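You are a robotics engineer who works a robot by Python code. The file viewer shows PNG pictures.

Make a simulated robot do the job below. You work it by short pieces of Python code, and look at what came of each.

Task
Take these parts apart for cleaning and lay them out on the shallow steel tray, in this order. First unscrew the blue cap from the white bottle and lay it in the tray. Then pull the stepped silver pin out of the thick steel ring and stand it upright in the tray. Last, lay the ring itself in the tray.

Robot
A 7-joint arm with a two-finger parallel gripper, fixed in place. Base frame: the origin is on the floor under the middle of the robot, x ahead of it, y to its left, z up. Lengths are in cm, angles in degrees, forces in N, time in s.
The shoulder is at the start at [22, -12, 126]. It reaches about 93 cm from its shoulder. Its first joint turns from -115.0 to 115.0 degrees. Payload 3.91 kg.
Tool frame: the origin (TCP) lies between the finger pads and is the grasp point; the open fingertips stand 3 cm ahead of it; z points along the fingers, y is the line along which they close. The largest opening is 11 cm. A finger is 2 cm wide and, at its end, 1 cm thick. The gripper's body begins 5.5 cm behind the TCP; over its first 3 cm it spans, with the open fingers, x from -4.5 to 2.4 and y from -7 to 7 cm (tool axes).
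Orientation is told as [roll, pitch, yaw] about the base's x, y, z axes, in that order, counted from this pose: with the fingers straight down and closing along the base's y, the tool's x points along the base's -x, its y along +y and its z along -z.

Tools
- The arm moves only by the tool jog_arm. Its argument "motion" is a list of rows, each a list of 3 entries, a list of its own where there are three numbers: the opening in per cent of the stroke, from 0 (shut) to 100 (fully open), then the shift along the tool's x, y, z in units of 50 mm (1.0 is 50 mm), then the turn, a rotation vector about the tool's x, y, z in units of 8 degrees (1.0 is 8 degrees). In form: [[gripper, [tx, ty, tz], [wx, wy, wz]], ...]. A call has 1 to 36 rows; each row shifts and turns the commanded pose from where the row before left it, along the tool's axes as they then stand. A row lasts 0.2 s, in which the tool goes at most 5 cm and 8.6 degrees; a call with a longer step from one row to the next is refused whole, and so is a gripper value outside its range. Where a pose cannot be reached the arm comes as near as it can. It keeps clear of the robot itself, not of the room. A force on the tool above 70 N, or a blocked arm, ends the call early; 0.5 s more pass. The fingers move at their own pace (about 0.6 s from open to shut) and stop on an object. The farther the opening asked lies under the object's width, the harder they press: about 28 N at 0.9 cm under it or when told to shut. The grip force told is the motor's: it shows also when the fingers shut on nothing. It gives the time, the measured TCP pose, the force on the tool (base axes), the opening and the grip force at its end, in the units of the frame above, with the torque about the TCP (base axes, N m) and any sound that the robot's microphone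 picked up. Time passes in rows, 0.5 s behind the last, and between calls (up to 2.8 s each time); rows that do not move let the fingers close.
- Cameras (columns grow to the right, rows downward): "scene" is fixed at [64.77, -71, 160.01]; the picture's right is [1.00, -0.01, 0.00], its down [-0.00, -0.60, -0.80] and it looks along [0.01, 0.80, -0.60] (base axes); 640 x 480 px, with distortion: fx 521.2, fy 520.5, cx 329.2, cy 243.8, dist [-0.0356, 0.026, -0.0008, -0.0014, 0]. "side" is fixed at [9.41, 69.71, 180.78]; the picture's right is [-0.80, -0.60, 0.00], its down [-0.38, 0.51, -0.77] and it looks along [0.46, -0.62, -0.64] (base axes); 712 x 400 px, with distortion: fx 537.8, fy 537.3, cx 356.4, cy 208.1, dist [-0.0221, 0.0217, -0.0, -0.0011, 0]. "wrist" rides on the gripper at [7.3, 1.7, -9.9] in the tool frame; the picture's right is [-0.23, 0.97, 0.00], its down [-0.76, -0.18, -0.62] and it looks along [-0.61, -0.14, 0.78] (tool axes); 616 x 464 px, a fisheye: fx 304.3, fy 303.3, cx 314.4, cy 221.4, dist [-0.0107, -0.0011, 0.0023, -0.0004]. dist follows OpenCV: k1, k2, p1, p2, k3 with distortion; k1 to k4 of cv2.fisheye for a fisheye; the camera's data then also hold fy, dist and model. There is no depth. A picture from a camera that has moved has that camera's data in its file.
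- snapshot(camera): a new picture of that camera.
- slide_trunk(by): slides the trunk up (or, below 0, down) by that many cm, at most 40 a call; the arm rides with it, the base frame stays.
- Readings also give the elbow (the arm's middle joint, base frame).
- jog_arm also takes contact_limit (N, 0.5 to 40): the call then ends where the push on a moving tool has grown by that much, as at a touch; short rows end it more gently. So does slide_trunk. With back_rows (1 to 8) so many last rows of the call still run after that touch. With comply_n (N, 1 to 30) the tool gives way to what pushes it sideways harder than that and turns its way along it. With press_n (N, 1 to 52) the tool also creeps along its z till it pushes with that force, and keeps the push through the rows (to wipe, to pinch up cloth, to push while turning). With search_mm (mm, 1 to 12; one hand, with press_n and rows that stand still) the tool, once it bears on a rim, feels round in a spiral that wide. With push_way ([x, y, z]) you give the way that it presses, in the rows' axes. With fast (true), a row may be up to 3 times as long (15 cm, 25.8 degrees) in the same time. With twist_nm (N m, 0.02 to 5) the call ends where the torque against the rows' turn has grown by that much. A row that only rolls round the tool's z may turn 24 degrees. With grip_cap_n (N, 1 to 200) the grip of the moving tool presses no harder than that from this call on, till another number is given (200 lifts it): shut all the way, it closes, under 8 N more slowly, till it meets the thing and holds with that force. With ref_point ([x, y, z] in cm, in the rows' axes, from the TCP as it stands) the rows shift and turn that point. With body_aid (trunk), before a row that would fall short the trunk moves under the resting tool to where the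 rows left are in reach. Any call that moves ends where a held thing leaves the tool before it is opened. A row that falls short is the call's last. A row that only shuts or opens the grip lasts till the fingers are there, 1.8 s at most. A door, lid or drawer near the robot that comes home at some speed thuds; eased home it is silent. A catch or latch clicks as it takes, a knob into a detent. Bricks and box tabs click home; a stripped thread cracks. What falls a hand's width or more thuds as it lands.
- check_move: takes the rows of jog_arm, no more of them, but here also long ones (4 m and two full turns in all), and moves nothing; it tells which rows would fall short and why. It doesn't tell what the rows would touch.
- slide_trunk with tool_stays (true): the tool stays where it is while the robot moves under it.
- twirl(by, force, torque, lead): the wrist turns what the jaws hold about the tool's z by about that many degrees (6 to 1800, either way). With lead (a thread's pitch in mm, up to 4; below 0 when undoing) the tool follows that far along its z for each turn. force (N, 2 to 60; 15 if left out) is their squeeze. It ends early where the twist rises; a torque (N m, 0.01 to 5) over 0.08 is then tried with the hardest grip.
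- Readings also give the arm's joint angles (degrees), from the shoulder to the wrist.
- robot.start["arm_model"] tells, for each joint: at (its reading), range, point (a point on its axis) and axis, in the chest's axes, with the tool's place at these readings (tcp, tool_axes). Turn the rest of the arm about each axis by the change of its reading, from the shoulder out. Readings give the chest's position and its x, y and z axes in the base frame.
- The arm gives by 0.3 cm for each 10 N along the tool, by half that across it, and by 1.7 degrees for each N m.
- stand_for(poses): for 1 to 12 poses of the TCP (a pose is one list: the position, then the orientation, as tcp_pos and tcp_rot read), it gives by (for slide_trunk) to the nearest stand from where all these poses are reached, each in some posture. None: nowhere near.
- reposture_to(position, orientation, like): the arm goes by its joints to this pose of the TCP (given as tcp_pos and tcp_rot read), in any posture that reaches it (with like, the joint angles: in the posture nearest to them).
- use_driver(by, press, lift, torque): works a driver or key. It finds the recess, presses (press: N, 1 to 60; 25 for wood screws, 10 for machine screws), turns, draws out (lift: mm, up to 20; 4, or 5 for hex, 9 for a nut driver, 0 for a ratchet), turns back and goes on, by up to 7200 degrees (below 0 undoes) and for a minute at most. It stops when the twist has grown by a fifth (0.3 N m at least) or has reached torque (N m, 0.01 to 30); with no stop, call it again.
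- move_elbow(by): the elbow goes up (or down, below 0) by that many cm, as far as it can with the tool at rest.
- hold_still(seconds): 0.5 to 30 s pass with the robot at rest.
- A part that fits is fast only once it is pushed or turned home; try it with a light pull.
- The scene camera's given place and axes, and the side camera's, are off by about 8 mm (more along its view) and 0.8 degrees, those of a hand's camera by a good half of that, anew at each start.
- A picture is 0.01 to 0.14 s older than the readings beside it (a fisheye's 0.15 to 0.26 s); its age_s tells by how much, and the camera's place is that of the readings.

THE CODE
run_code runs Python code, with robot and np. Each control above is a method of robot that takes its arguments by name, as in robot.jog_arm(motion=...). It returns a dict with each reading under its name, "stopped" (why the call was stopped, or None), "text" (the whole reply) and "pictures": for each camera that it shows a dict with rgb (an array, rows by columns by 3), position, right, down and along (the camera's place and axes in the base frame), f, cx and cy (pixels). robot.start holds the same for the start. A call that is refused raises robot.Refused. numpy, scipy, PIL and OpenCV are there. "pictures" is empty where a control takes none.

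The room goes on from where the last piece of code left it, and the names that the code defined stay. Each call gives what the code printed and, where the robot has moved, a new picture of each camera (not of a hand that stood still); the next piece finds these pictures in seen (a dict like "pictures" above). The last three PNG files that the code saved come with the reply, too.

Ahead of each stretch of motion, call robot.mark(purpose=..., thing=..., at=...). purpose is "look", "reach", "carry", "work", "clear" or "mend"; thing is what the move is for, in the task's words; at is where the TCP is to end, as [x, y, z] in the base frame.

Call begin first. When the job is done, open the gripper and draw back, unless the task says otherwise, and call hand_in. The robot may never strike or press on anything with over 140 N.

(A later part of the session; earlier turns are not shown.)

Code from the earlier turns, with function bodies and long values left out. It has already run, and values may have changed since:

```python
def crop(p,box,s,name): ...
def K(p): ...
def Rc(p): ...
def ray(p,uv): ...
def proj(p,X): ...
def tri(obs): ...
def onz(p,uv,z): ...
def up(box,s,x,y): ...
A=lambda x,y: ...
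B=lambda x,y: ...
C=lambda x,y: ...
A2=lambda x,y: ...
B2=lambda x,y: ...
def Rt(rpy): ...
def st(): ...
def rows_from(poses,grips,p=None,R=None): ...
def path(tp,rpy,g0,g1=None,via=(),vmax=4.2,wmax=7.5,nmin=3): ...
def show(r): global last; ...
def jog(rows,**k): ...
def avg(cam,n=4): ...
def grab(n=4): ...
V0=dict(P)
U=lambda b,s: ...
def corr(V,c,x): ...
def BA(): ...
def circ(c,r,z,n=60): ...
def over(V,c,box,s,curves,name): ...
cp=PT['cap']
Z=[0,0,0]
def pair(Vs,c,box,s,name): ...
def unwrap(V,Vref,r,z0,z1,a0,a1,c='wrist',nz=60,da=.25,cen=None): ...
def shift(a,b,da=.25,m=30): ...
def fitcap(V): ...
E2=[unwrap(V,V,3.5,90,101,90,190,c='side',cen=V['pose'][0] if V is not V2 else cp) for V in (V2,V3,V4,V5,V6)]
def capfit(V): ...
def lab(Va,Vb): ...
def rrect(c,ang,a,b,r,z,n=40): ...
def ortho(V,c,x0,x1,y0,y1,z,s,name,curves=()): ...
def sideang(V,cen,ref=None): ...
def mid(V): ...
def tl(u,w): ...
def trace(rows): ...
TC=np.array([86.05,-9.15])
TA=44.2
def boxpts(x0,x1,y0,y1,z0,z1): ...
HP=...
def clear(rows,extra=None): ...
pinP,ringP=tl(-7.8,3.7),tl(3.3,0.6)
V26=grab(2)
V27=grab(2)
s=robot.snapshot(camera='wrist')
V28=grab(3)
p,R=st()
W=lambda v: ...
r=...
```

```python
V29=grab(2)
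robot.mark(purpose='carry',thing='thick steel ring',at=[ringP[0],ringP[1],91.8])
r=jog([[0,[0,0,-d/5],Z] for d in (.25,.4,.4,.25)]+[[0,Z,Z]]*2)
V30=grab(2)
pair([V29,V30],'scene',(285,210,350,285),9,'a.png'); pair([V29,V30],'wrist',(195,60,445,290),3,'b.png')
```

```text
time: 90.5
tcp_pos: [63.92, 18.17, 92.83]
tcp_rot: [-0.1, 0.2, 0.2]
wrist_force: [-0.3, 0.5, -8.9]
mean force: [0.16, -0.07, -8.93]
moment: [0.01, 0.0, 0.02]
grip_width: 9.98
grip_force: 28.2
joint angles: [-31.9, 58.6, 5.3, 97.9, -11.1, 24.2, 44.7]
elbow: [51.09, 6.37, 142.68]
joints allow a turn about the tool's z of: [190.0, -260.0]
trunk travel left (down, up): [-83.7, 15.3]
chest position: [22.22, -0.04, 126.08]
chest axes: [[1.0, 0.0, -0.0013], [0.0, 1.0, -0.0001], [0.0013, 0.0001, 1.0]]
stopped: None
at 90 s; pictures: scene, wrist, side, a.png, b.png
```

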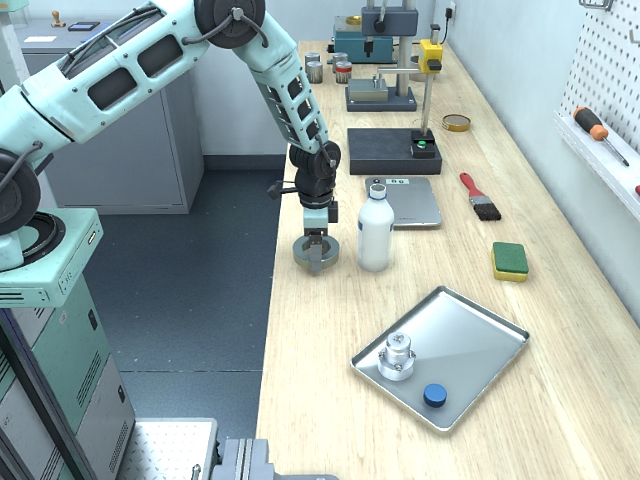

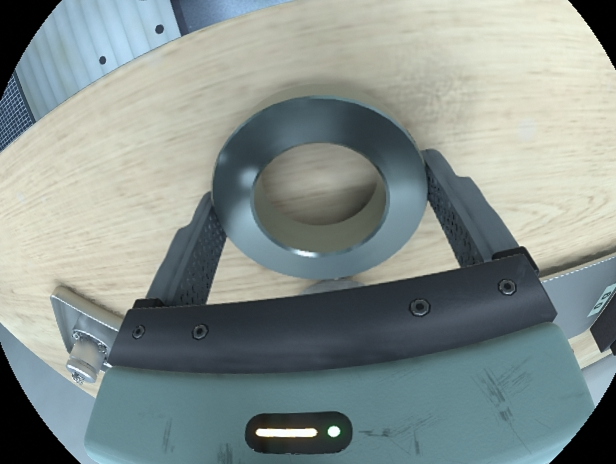

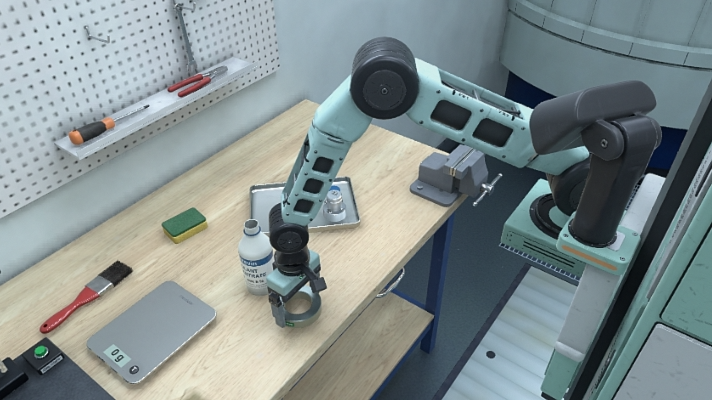

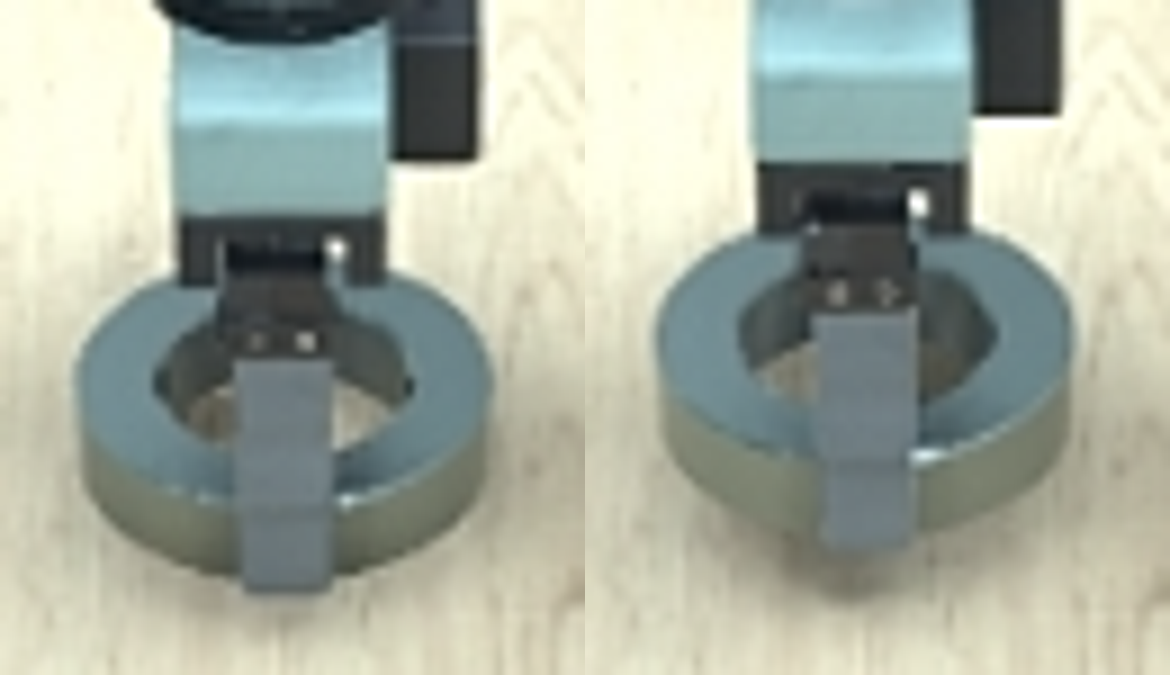

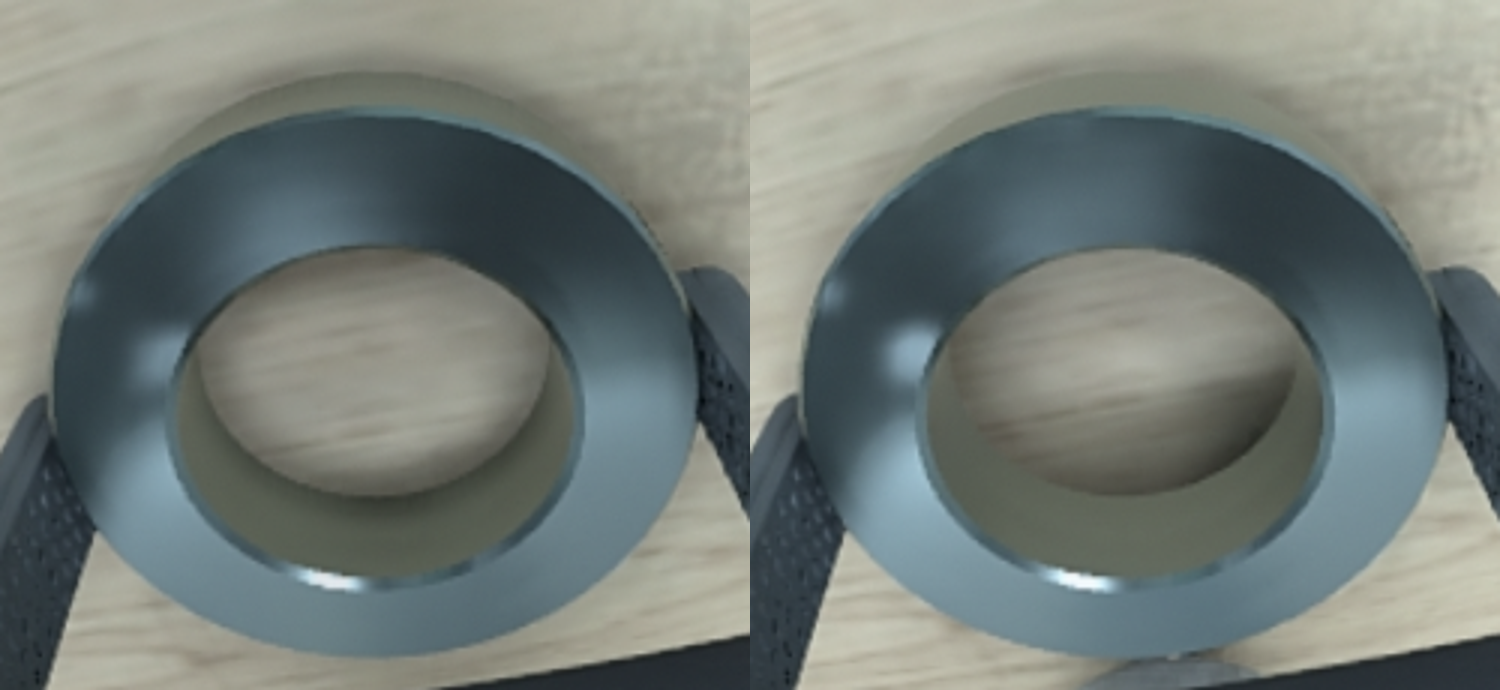

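```python
p,R=st(); e=np.r_[ringP,92.7]
rows=path(e,[0,0,0],0,via=[p+[-.5,-6,2.5],[63,-1,95.5],[76,2,95.5],[86,2,96],e+[0,1,3.5]],vmax=2.8)
tr=trace(rows); H=np.vstack([HP,circ([0,0],5,3.3)])
def pinclear(t):
    Q=t[:3]+H@Rt(t[3:6]).T; rad=np.where(Q[:,2]<91.2,3.1,2.0)
    return np.hypot(np.maximum(0,np.hypot(Q[:,0]-77.8,Q[:,1]+11.85)-rad),np.maximum(0,Q[:,2]-95.6)).min()
cb=clear(rows,circ([0,0],5,2.5)); cq=np.array([pinclear(t) for t in tr]); print(np.c_[tr[:,:3],cb,cq].round(1))
ck=robot.check_move(motion=rows)['text']; print(ck)
if cb.min()>2.9 and cq.min()>2.5 and 'every row' in ck:
    r=jog(rows)
    if not r['stopped'] and r['wrist_force'][2]<-7:
        r=jog([[0,[0,0,.04],Z]]*8,contact_limit=9)
    V31=grab(3)
    crop(V31['scene'],(345,270,535,435),5,'a.png'); crop(V31['side'],(240,140,380,240),8,'b.png')
```

```text
[[63.9 17.9 92.9  3.5 23. ]
 [63.8 17.1 93.2  3.6 22.4]
 [63.8 15.7 93.6  3.6 21.2]
 [63.9 13.7 94.1  3.6 19.5]
 [64.3 11.2 94.5  4.  17.7]
 [65.3  8.6 94.9  4.1 15.3]
 [66.8  6.4 95.1  3.5 12.8]
 [68.9  4.6 95.3  3.1 10.3]
 [71.3  3.2 95.4  3.3  7.8]
 [73.8  2.2 95.5  4.1  5.6]
 [76.5  1.3 95.6  5.   4.1]
 [79.1  0.4 95.6  5.9  3.3]
 [81.7 -0.5 95.6  7.1  3.2]
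 [84.1 -1.7 95.5  9.1  4.2]
 [86.2 -3.3 95.1 11.4  5. ]
 [87.4 -4.8 94.5 13.3  4.9]
 [87.9 -5.8 93.7 14.5  3.6]
 [88.  -6.3 93.  14.9  3.5]
 [88.  -6.4 92.7 15.   3.5]]
every row is in reach
time: 94.6
tcp_pos: [87.89, -6.53, 92.55]
tcp_rot: [0.3, -0.1, 0.3]
wrist_force: [-0.1, 0.0, -9.5]
moment: [0.01, -0.02, -0.03]
grip_width: 9.98
grip_force: 27.7
joint angles: [0.2, 75.3, 10.9, 56.0, -13.3, 49.6, 11.2]
elbow: [59.73, -11.42, 132.38]
joints allow a turn about the tool's z of: [190.0, -200.0]
trunk travel left (down, up): [-83.7, 15.3]
chest position: [22.14, -0.04, 126.11]
chest axes: [[1.0, 0.0, -0.0017], [0.0, 1.0, 0.0005], [0.0017, -0.0005, 1.0]]
stopped: None
time: 96.4
tcp_pos: [87.91, -6.52, 91.81]
tcp_rot: [0.0, 0.0, 0.3]
wrist_force: [0.4, 0.7, -7.8]
moment: [0.0, 0.01, -0.03]
grip_width: 9.98
grip_force: 28.2
joint angles: [-0.1, 76.1, 10.5, 55.2, -13.4, 49.6, 11.2]
elbow: [59.85, -11.26, 131.66]
joints allow a turn about the tool's z of: [190.0, -200.0]
trunk travel left (down, up): [-83.6, 15.4]
chest position: [22.13, -0.04, 126.1]
chest axes: [[1.0, 0.0, -0.0016], [0.0, 1.0, 0.0005], [0.0016, -0.0005, 1.0]]
stopped in row 7: the force on the tool changed by as much as was asked; the commanded pose now lies on the row's line, as far along as the tool got
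stopped: stopped in row 7: the force on the tool changed by as much as was asked; the commanded pose now lies on the row's line, as far along as the tool got
at 96 s; pictures: scene, wrist, side, a.png, b.png
```

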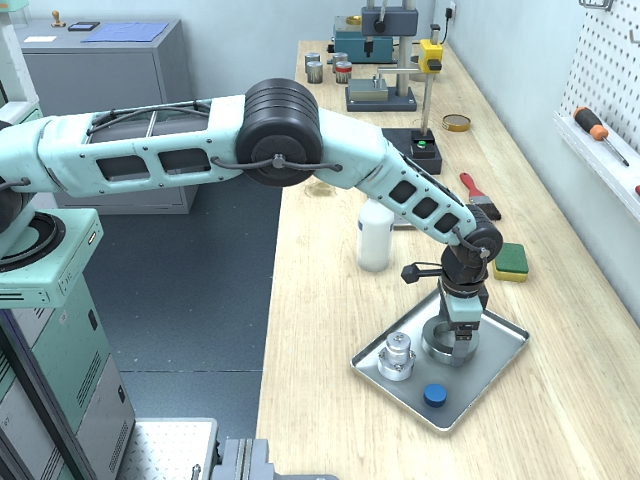

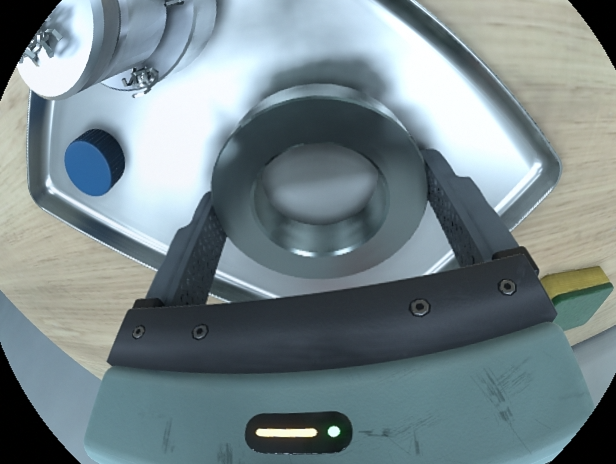

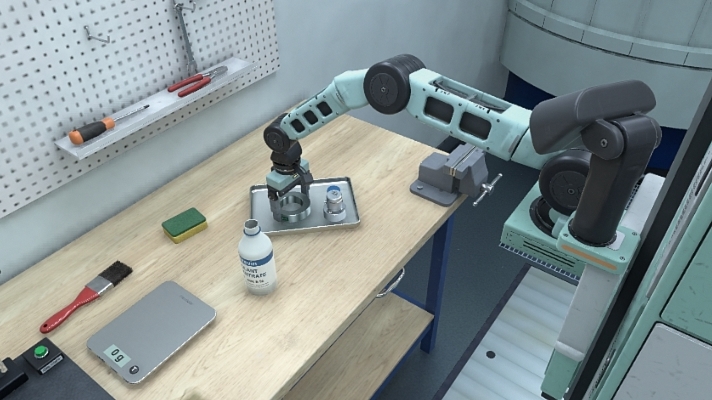

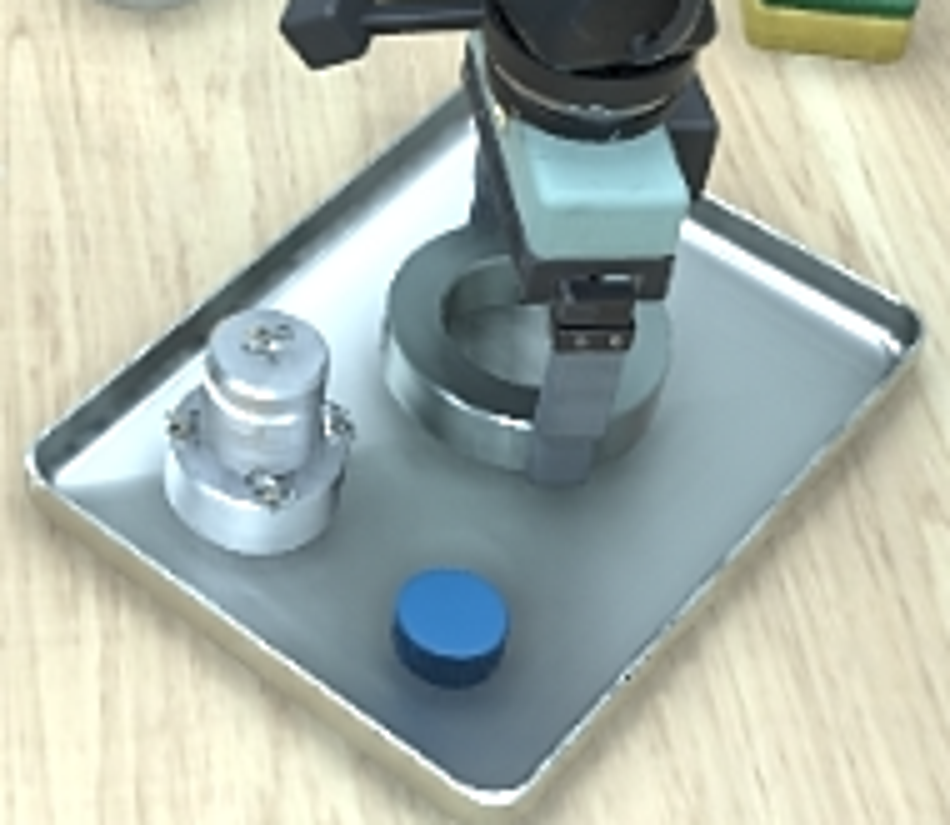

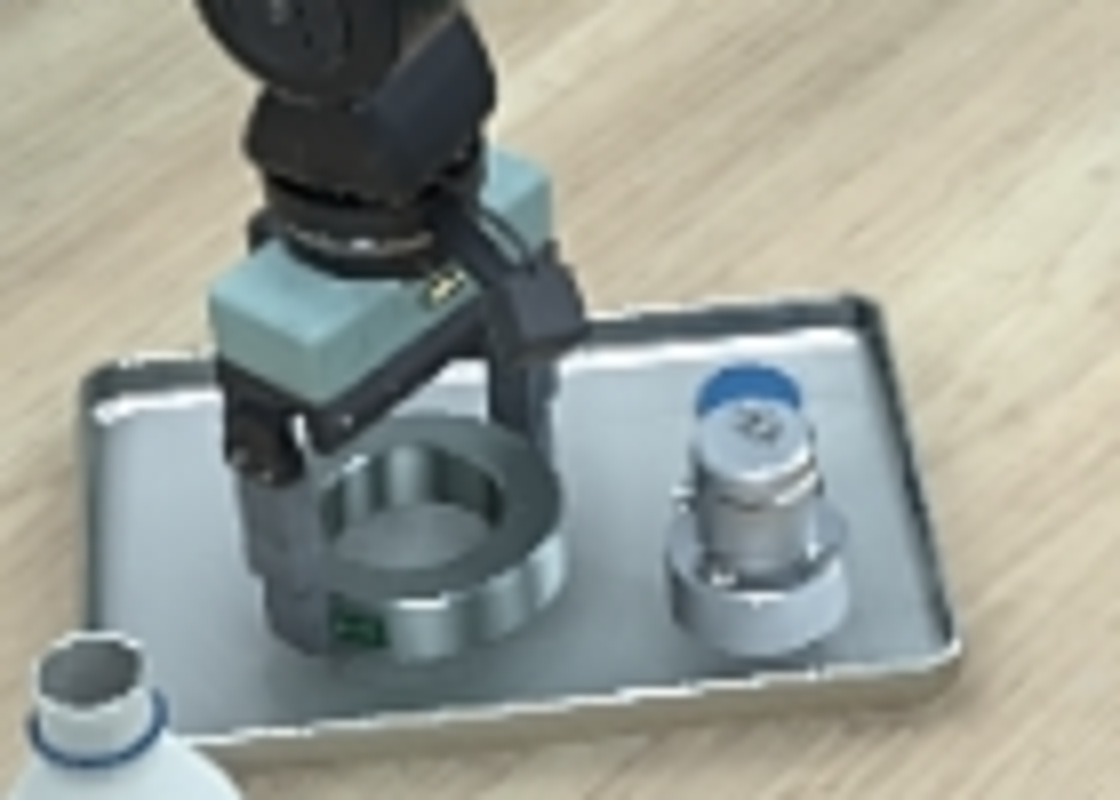

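```python
robot.mark(purpose='clear',thing='thick steel ring',at=[72,-14,118])
r=jog([[0,[0,0,.04],Z],[100,Z,Z],[100,Z,Z]])
if r['grip_width']>10.8:
    p,R=st()
    r=jog(path([72,-14,118],[0,0,0],100,via=[p+[0,0,8],p+[0,0,14],p+[-3,-1,21]],vmax=4.0))
V32=grab(4)
cur=[rrect(TC,TA,14.0,9.95,1.2,89.75)]
print('bottle turn',shift(E2[0],unwrap(V32,V32,3.5,90,101,90,190,c='side',cen=cp),m=120))
pair([V0,V32],'side',(150,160,380,345),3,'a.png'); crop(V32['side'],(235,165,375,300),7,'b.png'); crop(V32['scene'],(340,270,550,440),5,'c.png')
```

```text
time: 97.3
tcp_pos: [87.83, -6.59, 91.67]
tcp_rot: [0.1, 0.1, 0.3]
wrist_force: [0.1, -0.5, -0.7]
mean force: [-0.57, 0.12, 0.25]
moment: [0.0, 0.01, -0.02]
grip_width: 10.98
grip_force: 0.1
joint angles: [-0.2, 76.5, 10.5, 54.8, -13.4, 49.7, 11.2]
elbow: [60.26, -11.33, 131.39]
joints allow a turn about the tool's z of: [190.0, -200.0]
trunk travel left (down, up): [-83.6, 15.4]
chest position: [22.1, -0.04, 126.13]
chest axes: [[1.0, 0.0, -0.0013], [0.0, 1.0, 0.0004], [0.0013, -0.0004, 1.0]]
stopped: None
time: 100.1
tcp_pos: [71.91, -14.05, 117.98]
tcp_rot: [0.2, -0.2, -0.4]
wrist_force: [0.0, 0.2, 0.1]
moment: [0.0, -0.04, 0.02]
grip_width: 10.98
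grip_force: 0.0
joint angles: [11.8, 29.3, 12.7, 101.9, -8.0, 49.6, 4.8]
elbow: [43.54, -15.78, 157.63]
joints allow a turn about the tool's z of: [220.0, -220.0]
trunk travel left (down, up): [-83.6, 15.4]
chest position: [22.21, -0.09, 126.06]
chest axes: [[1.0, 0.0001, -0.001], [-0.0001, 1.0, 0.0006], [0.001, -0.0006, 1.0]]
stopped: None
bottle turn (np.float64(-6.25), np.float64(0.79))
at 100 s; pictures: scene, wrist, side, a.png, b.png, c.png
```

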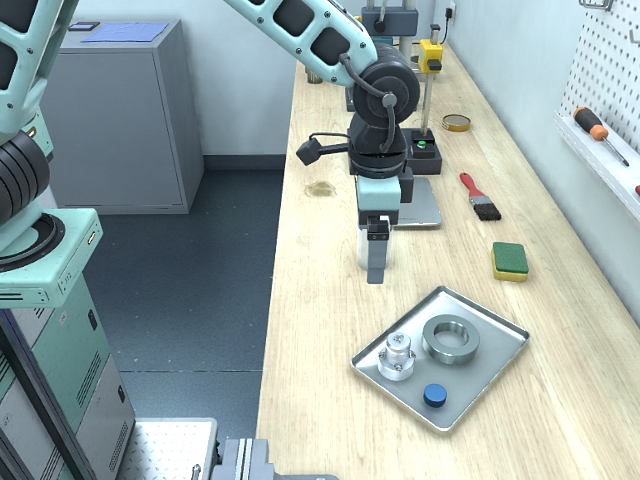

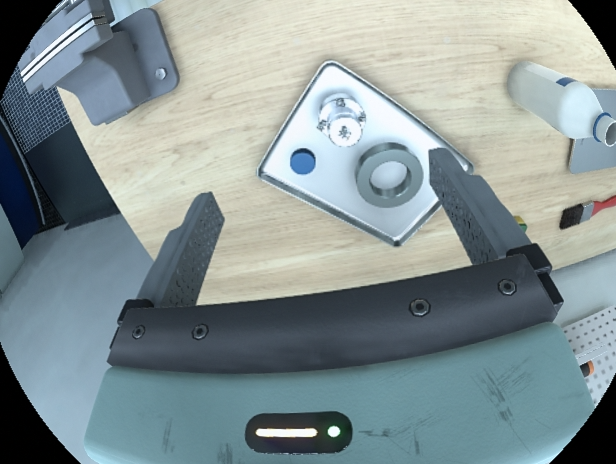

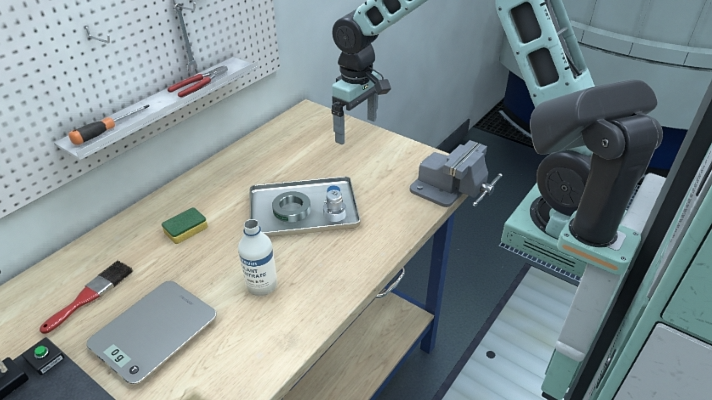

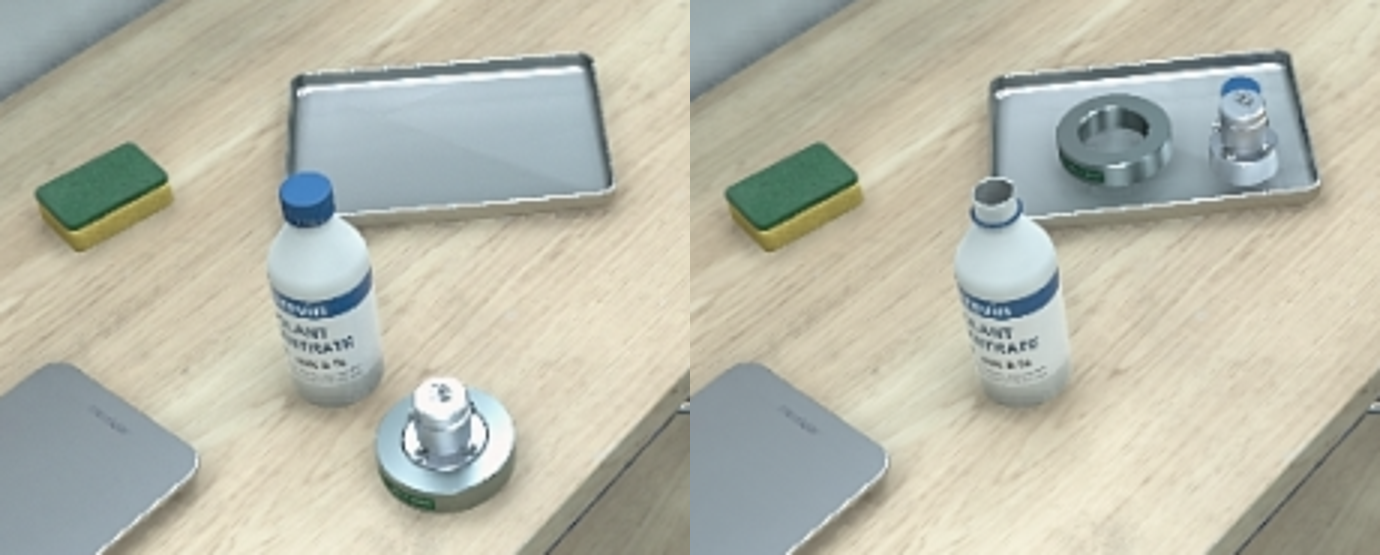

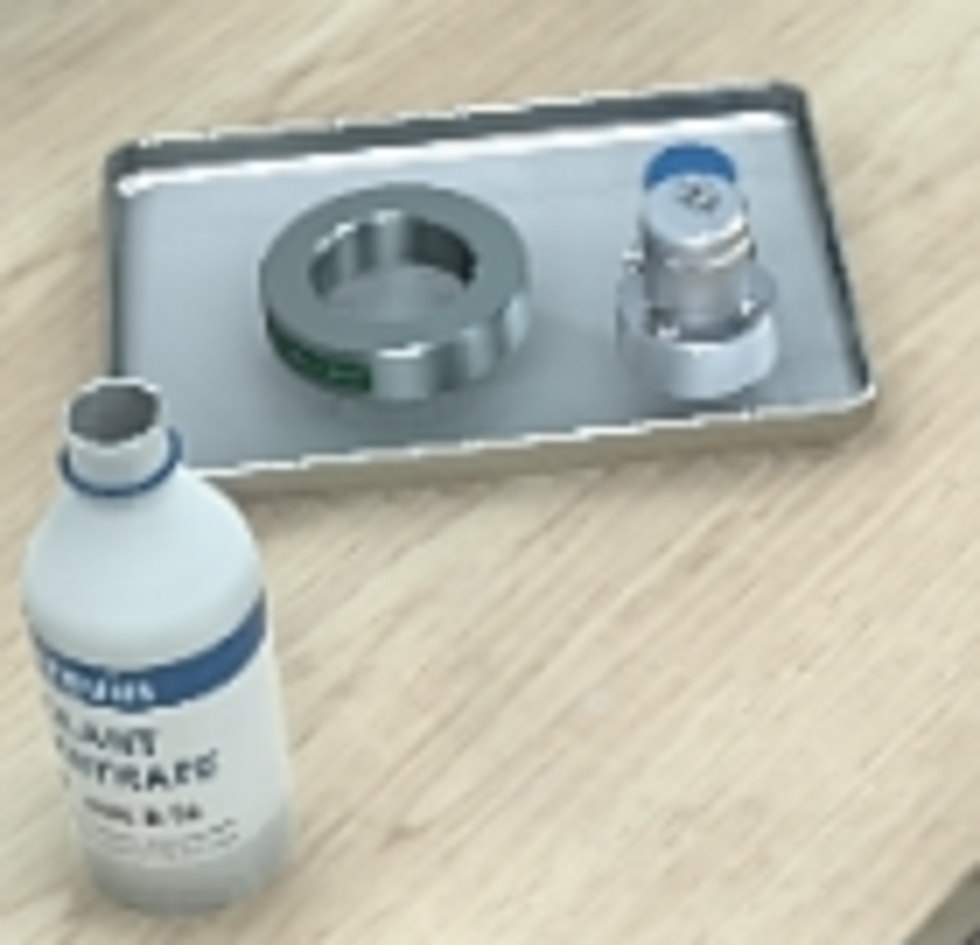

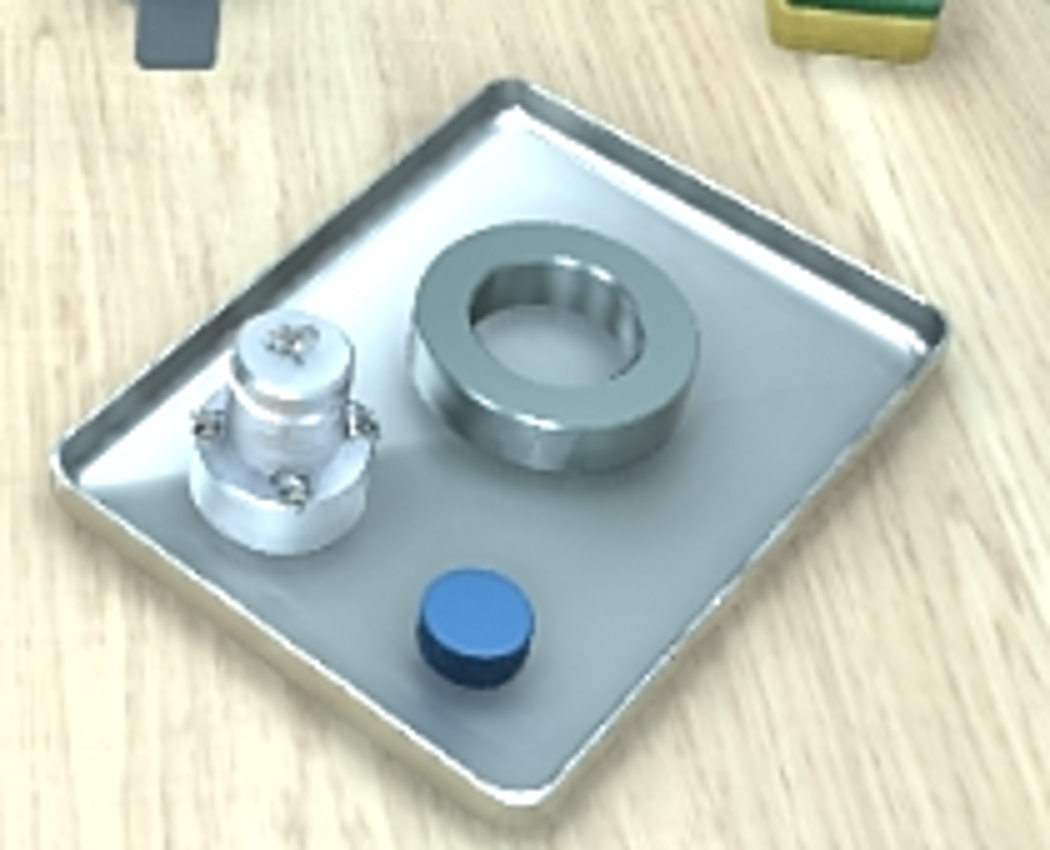

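Request:
hand_in()

```text
Handed in.
```

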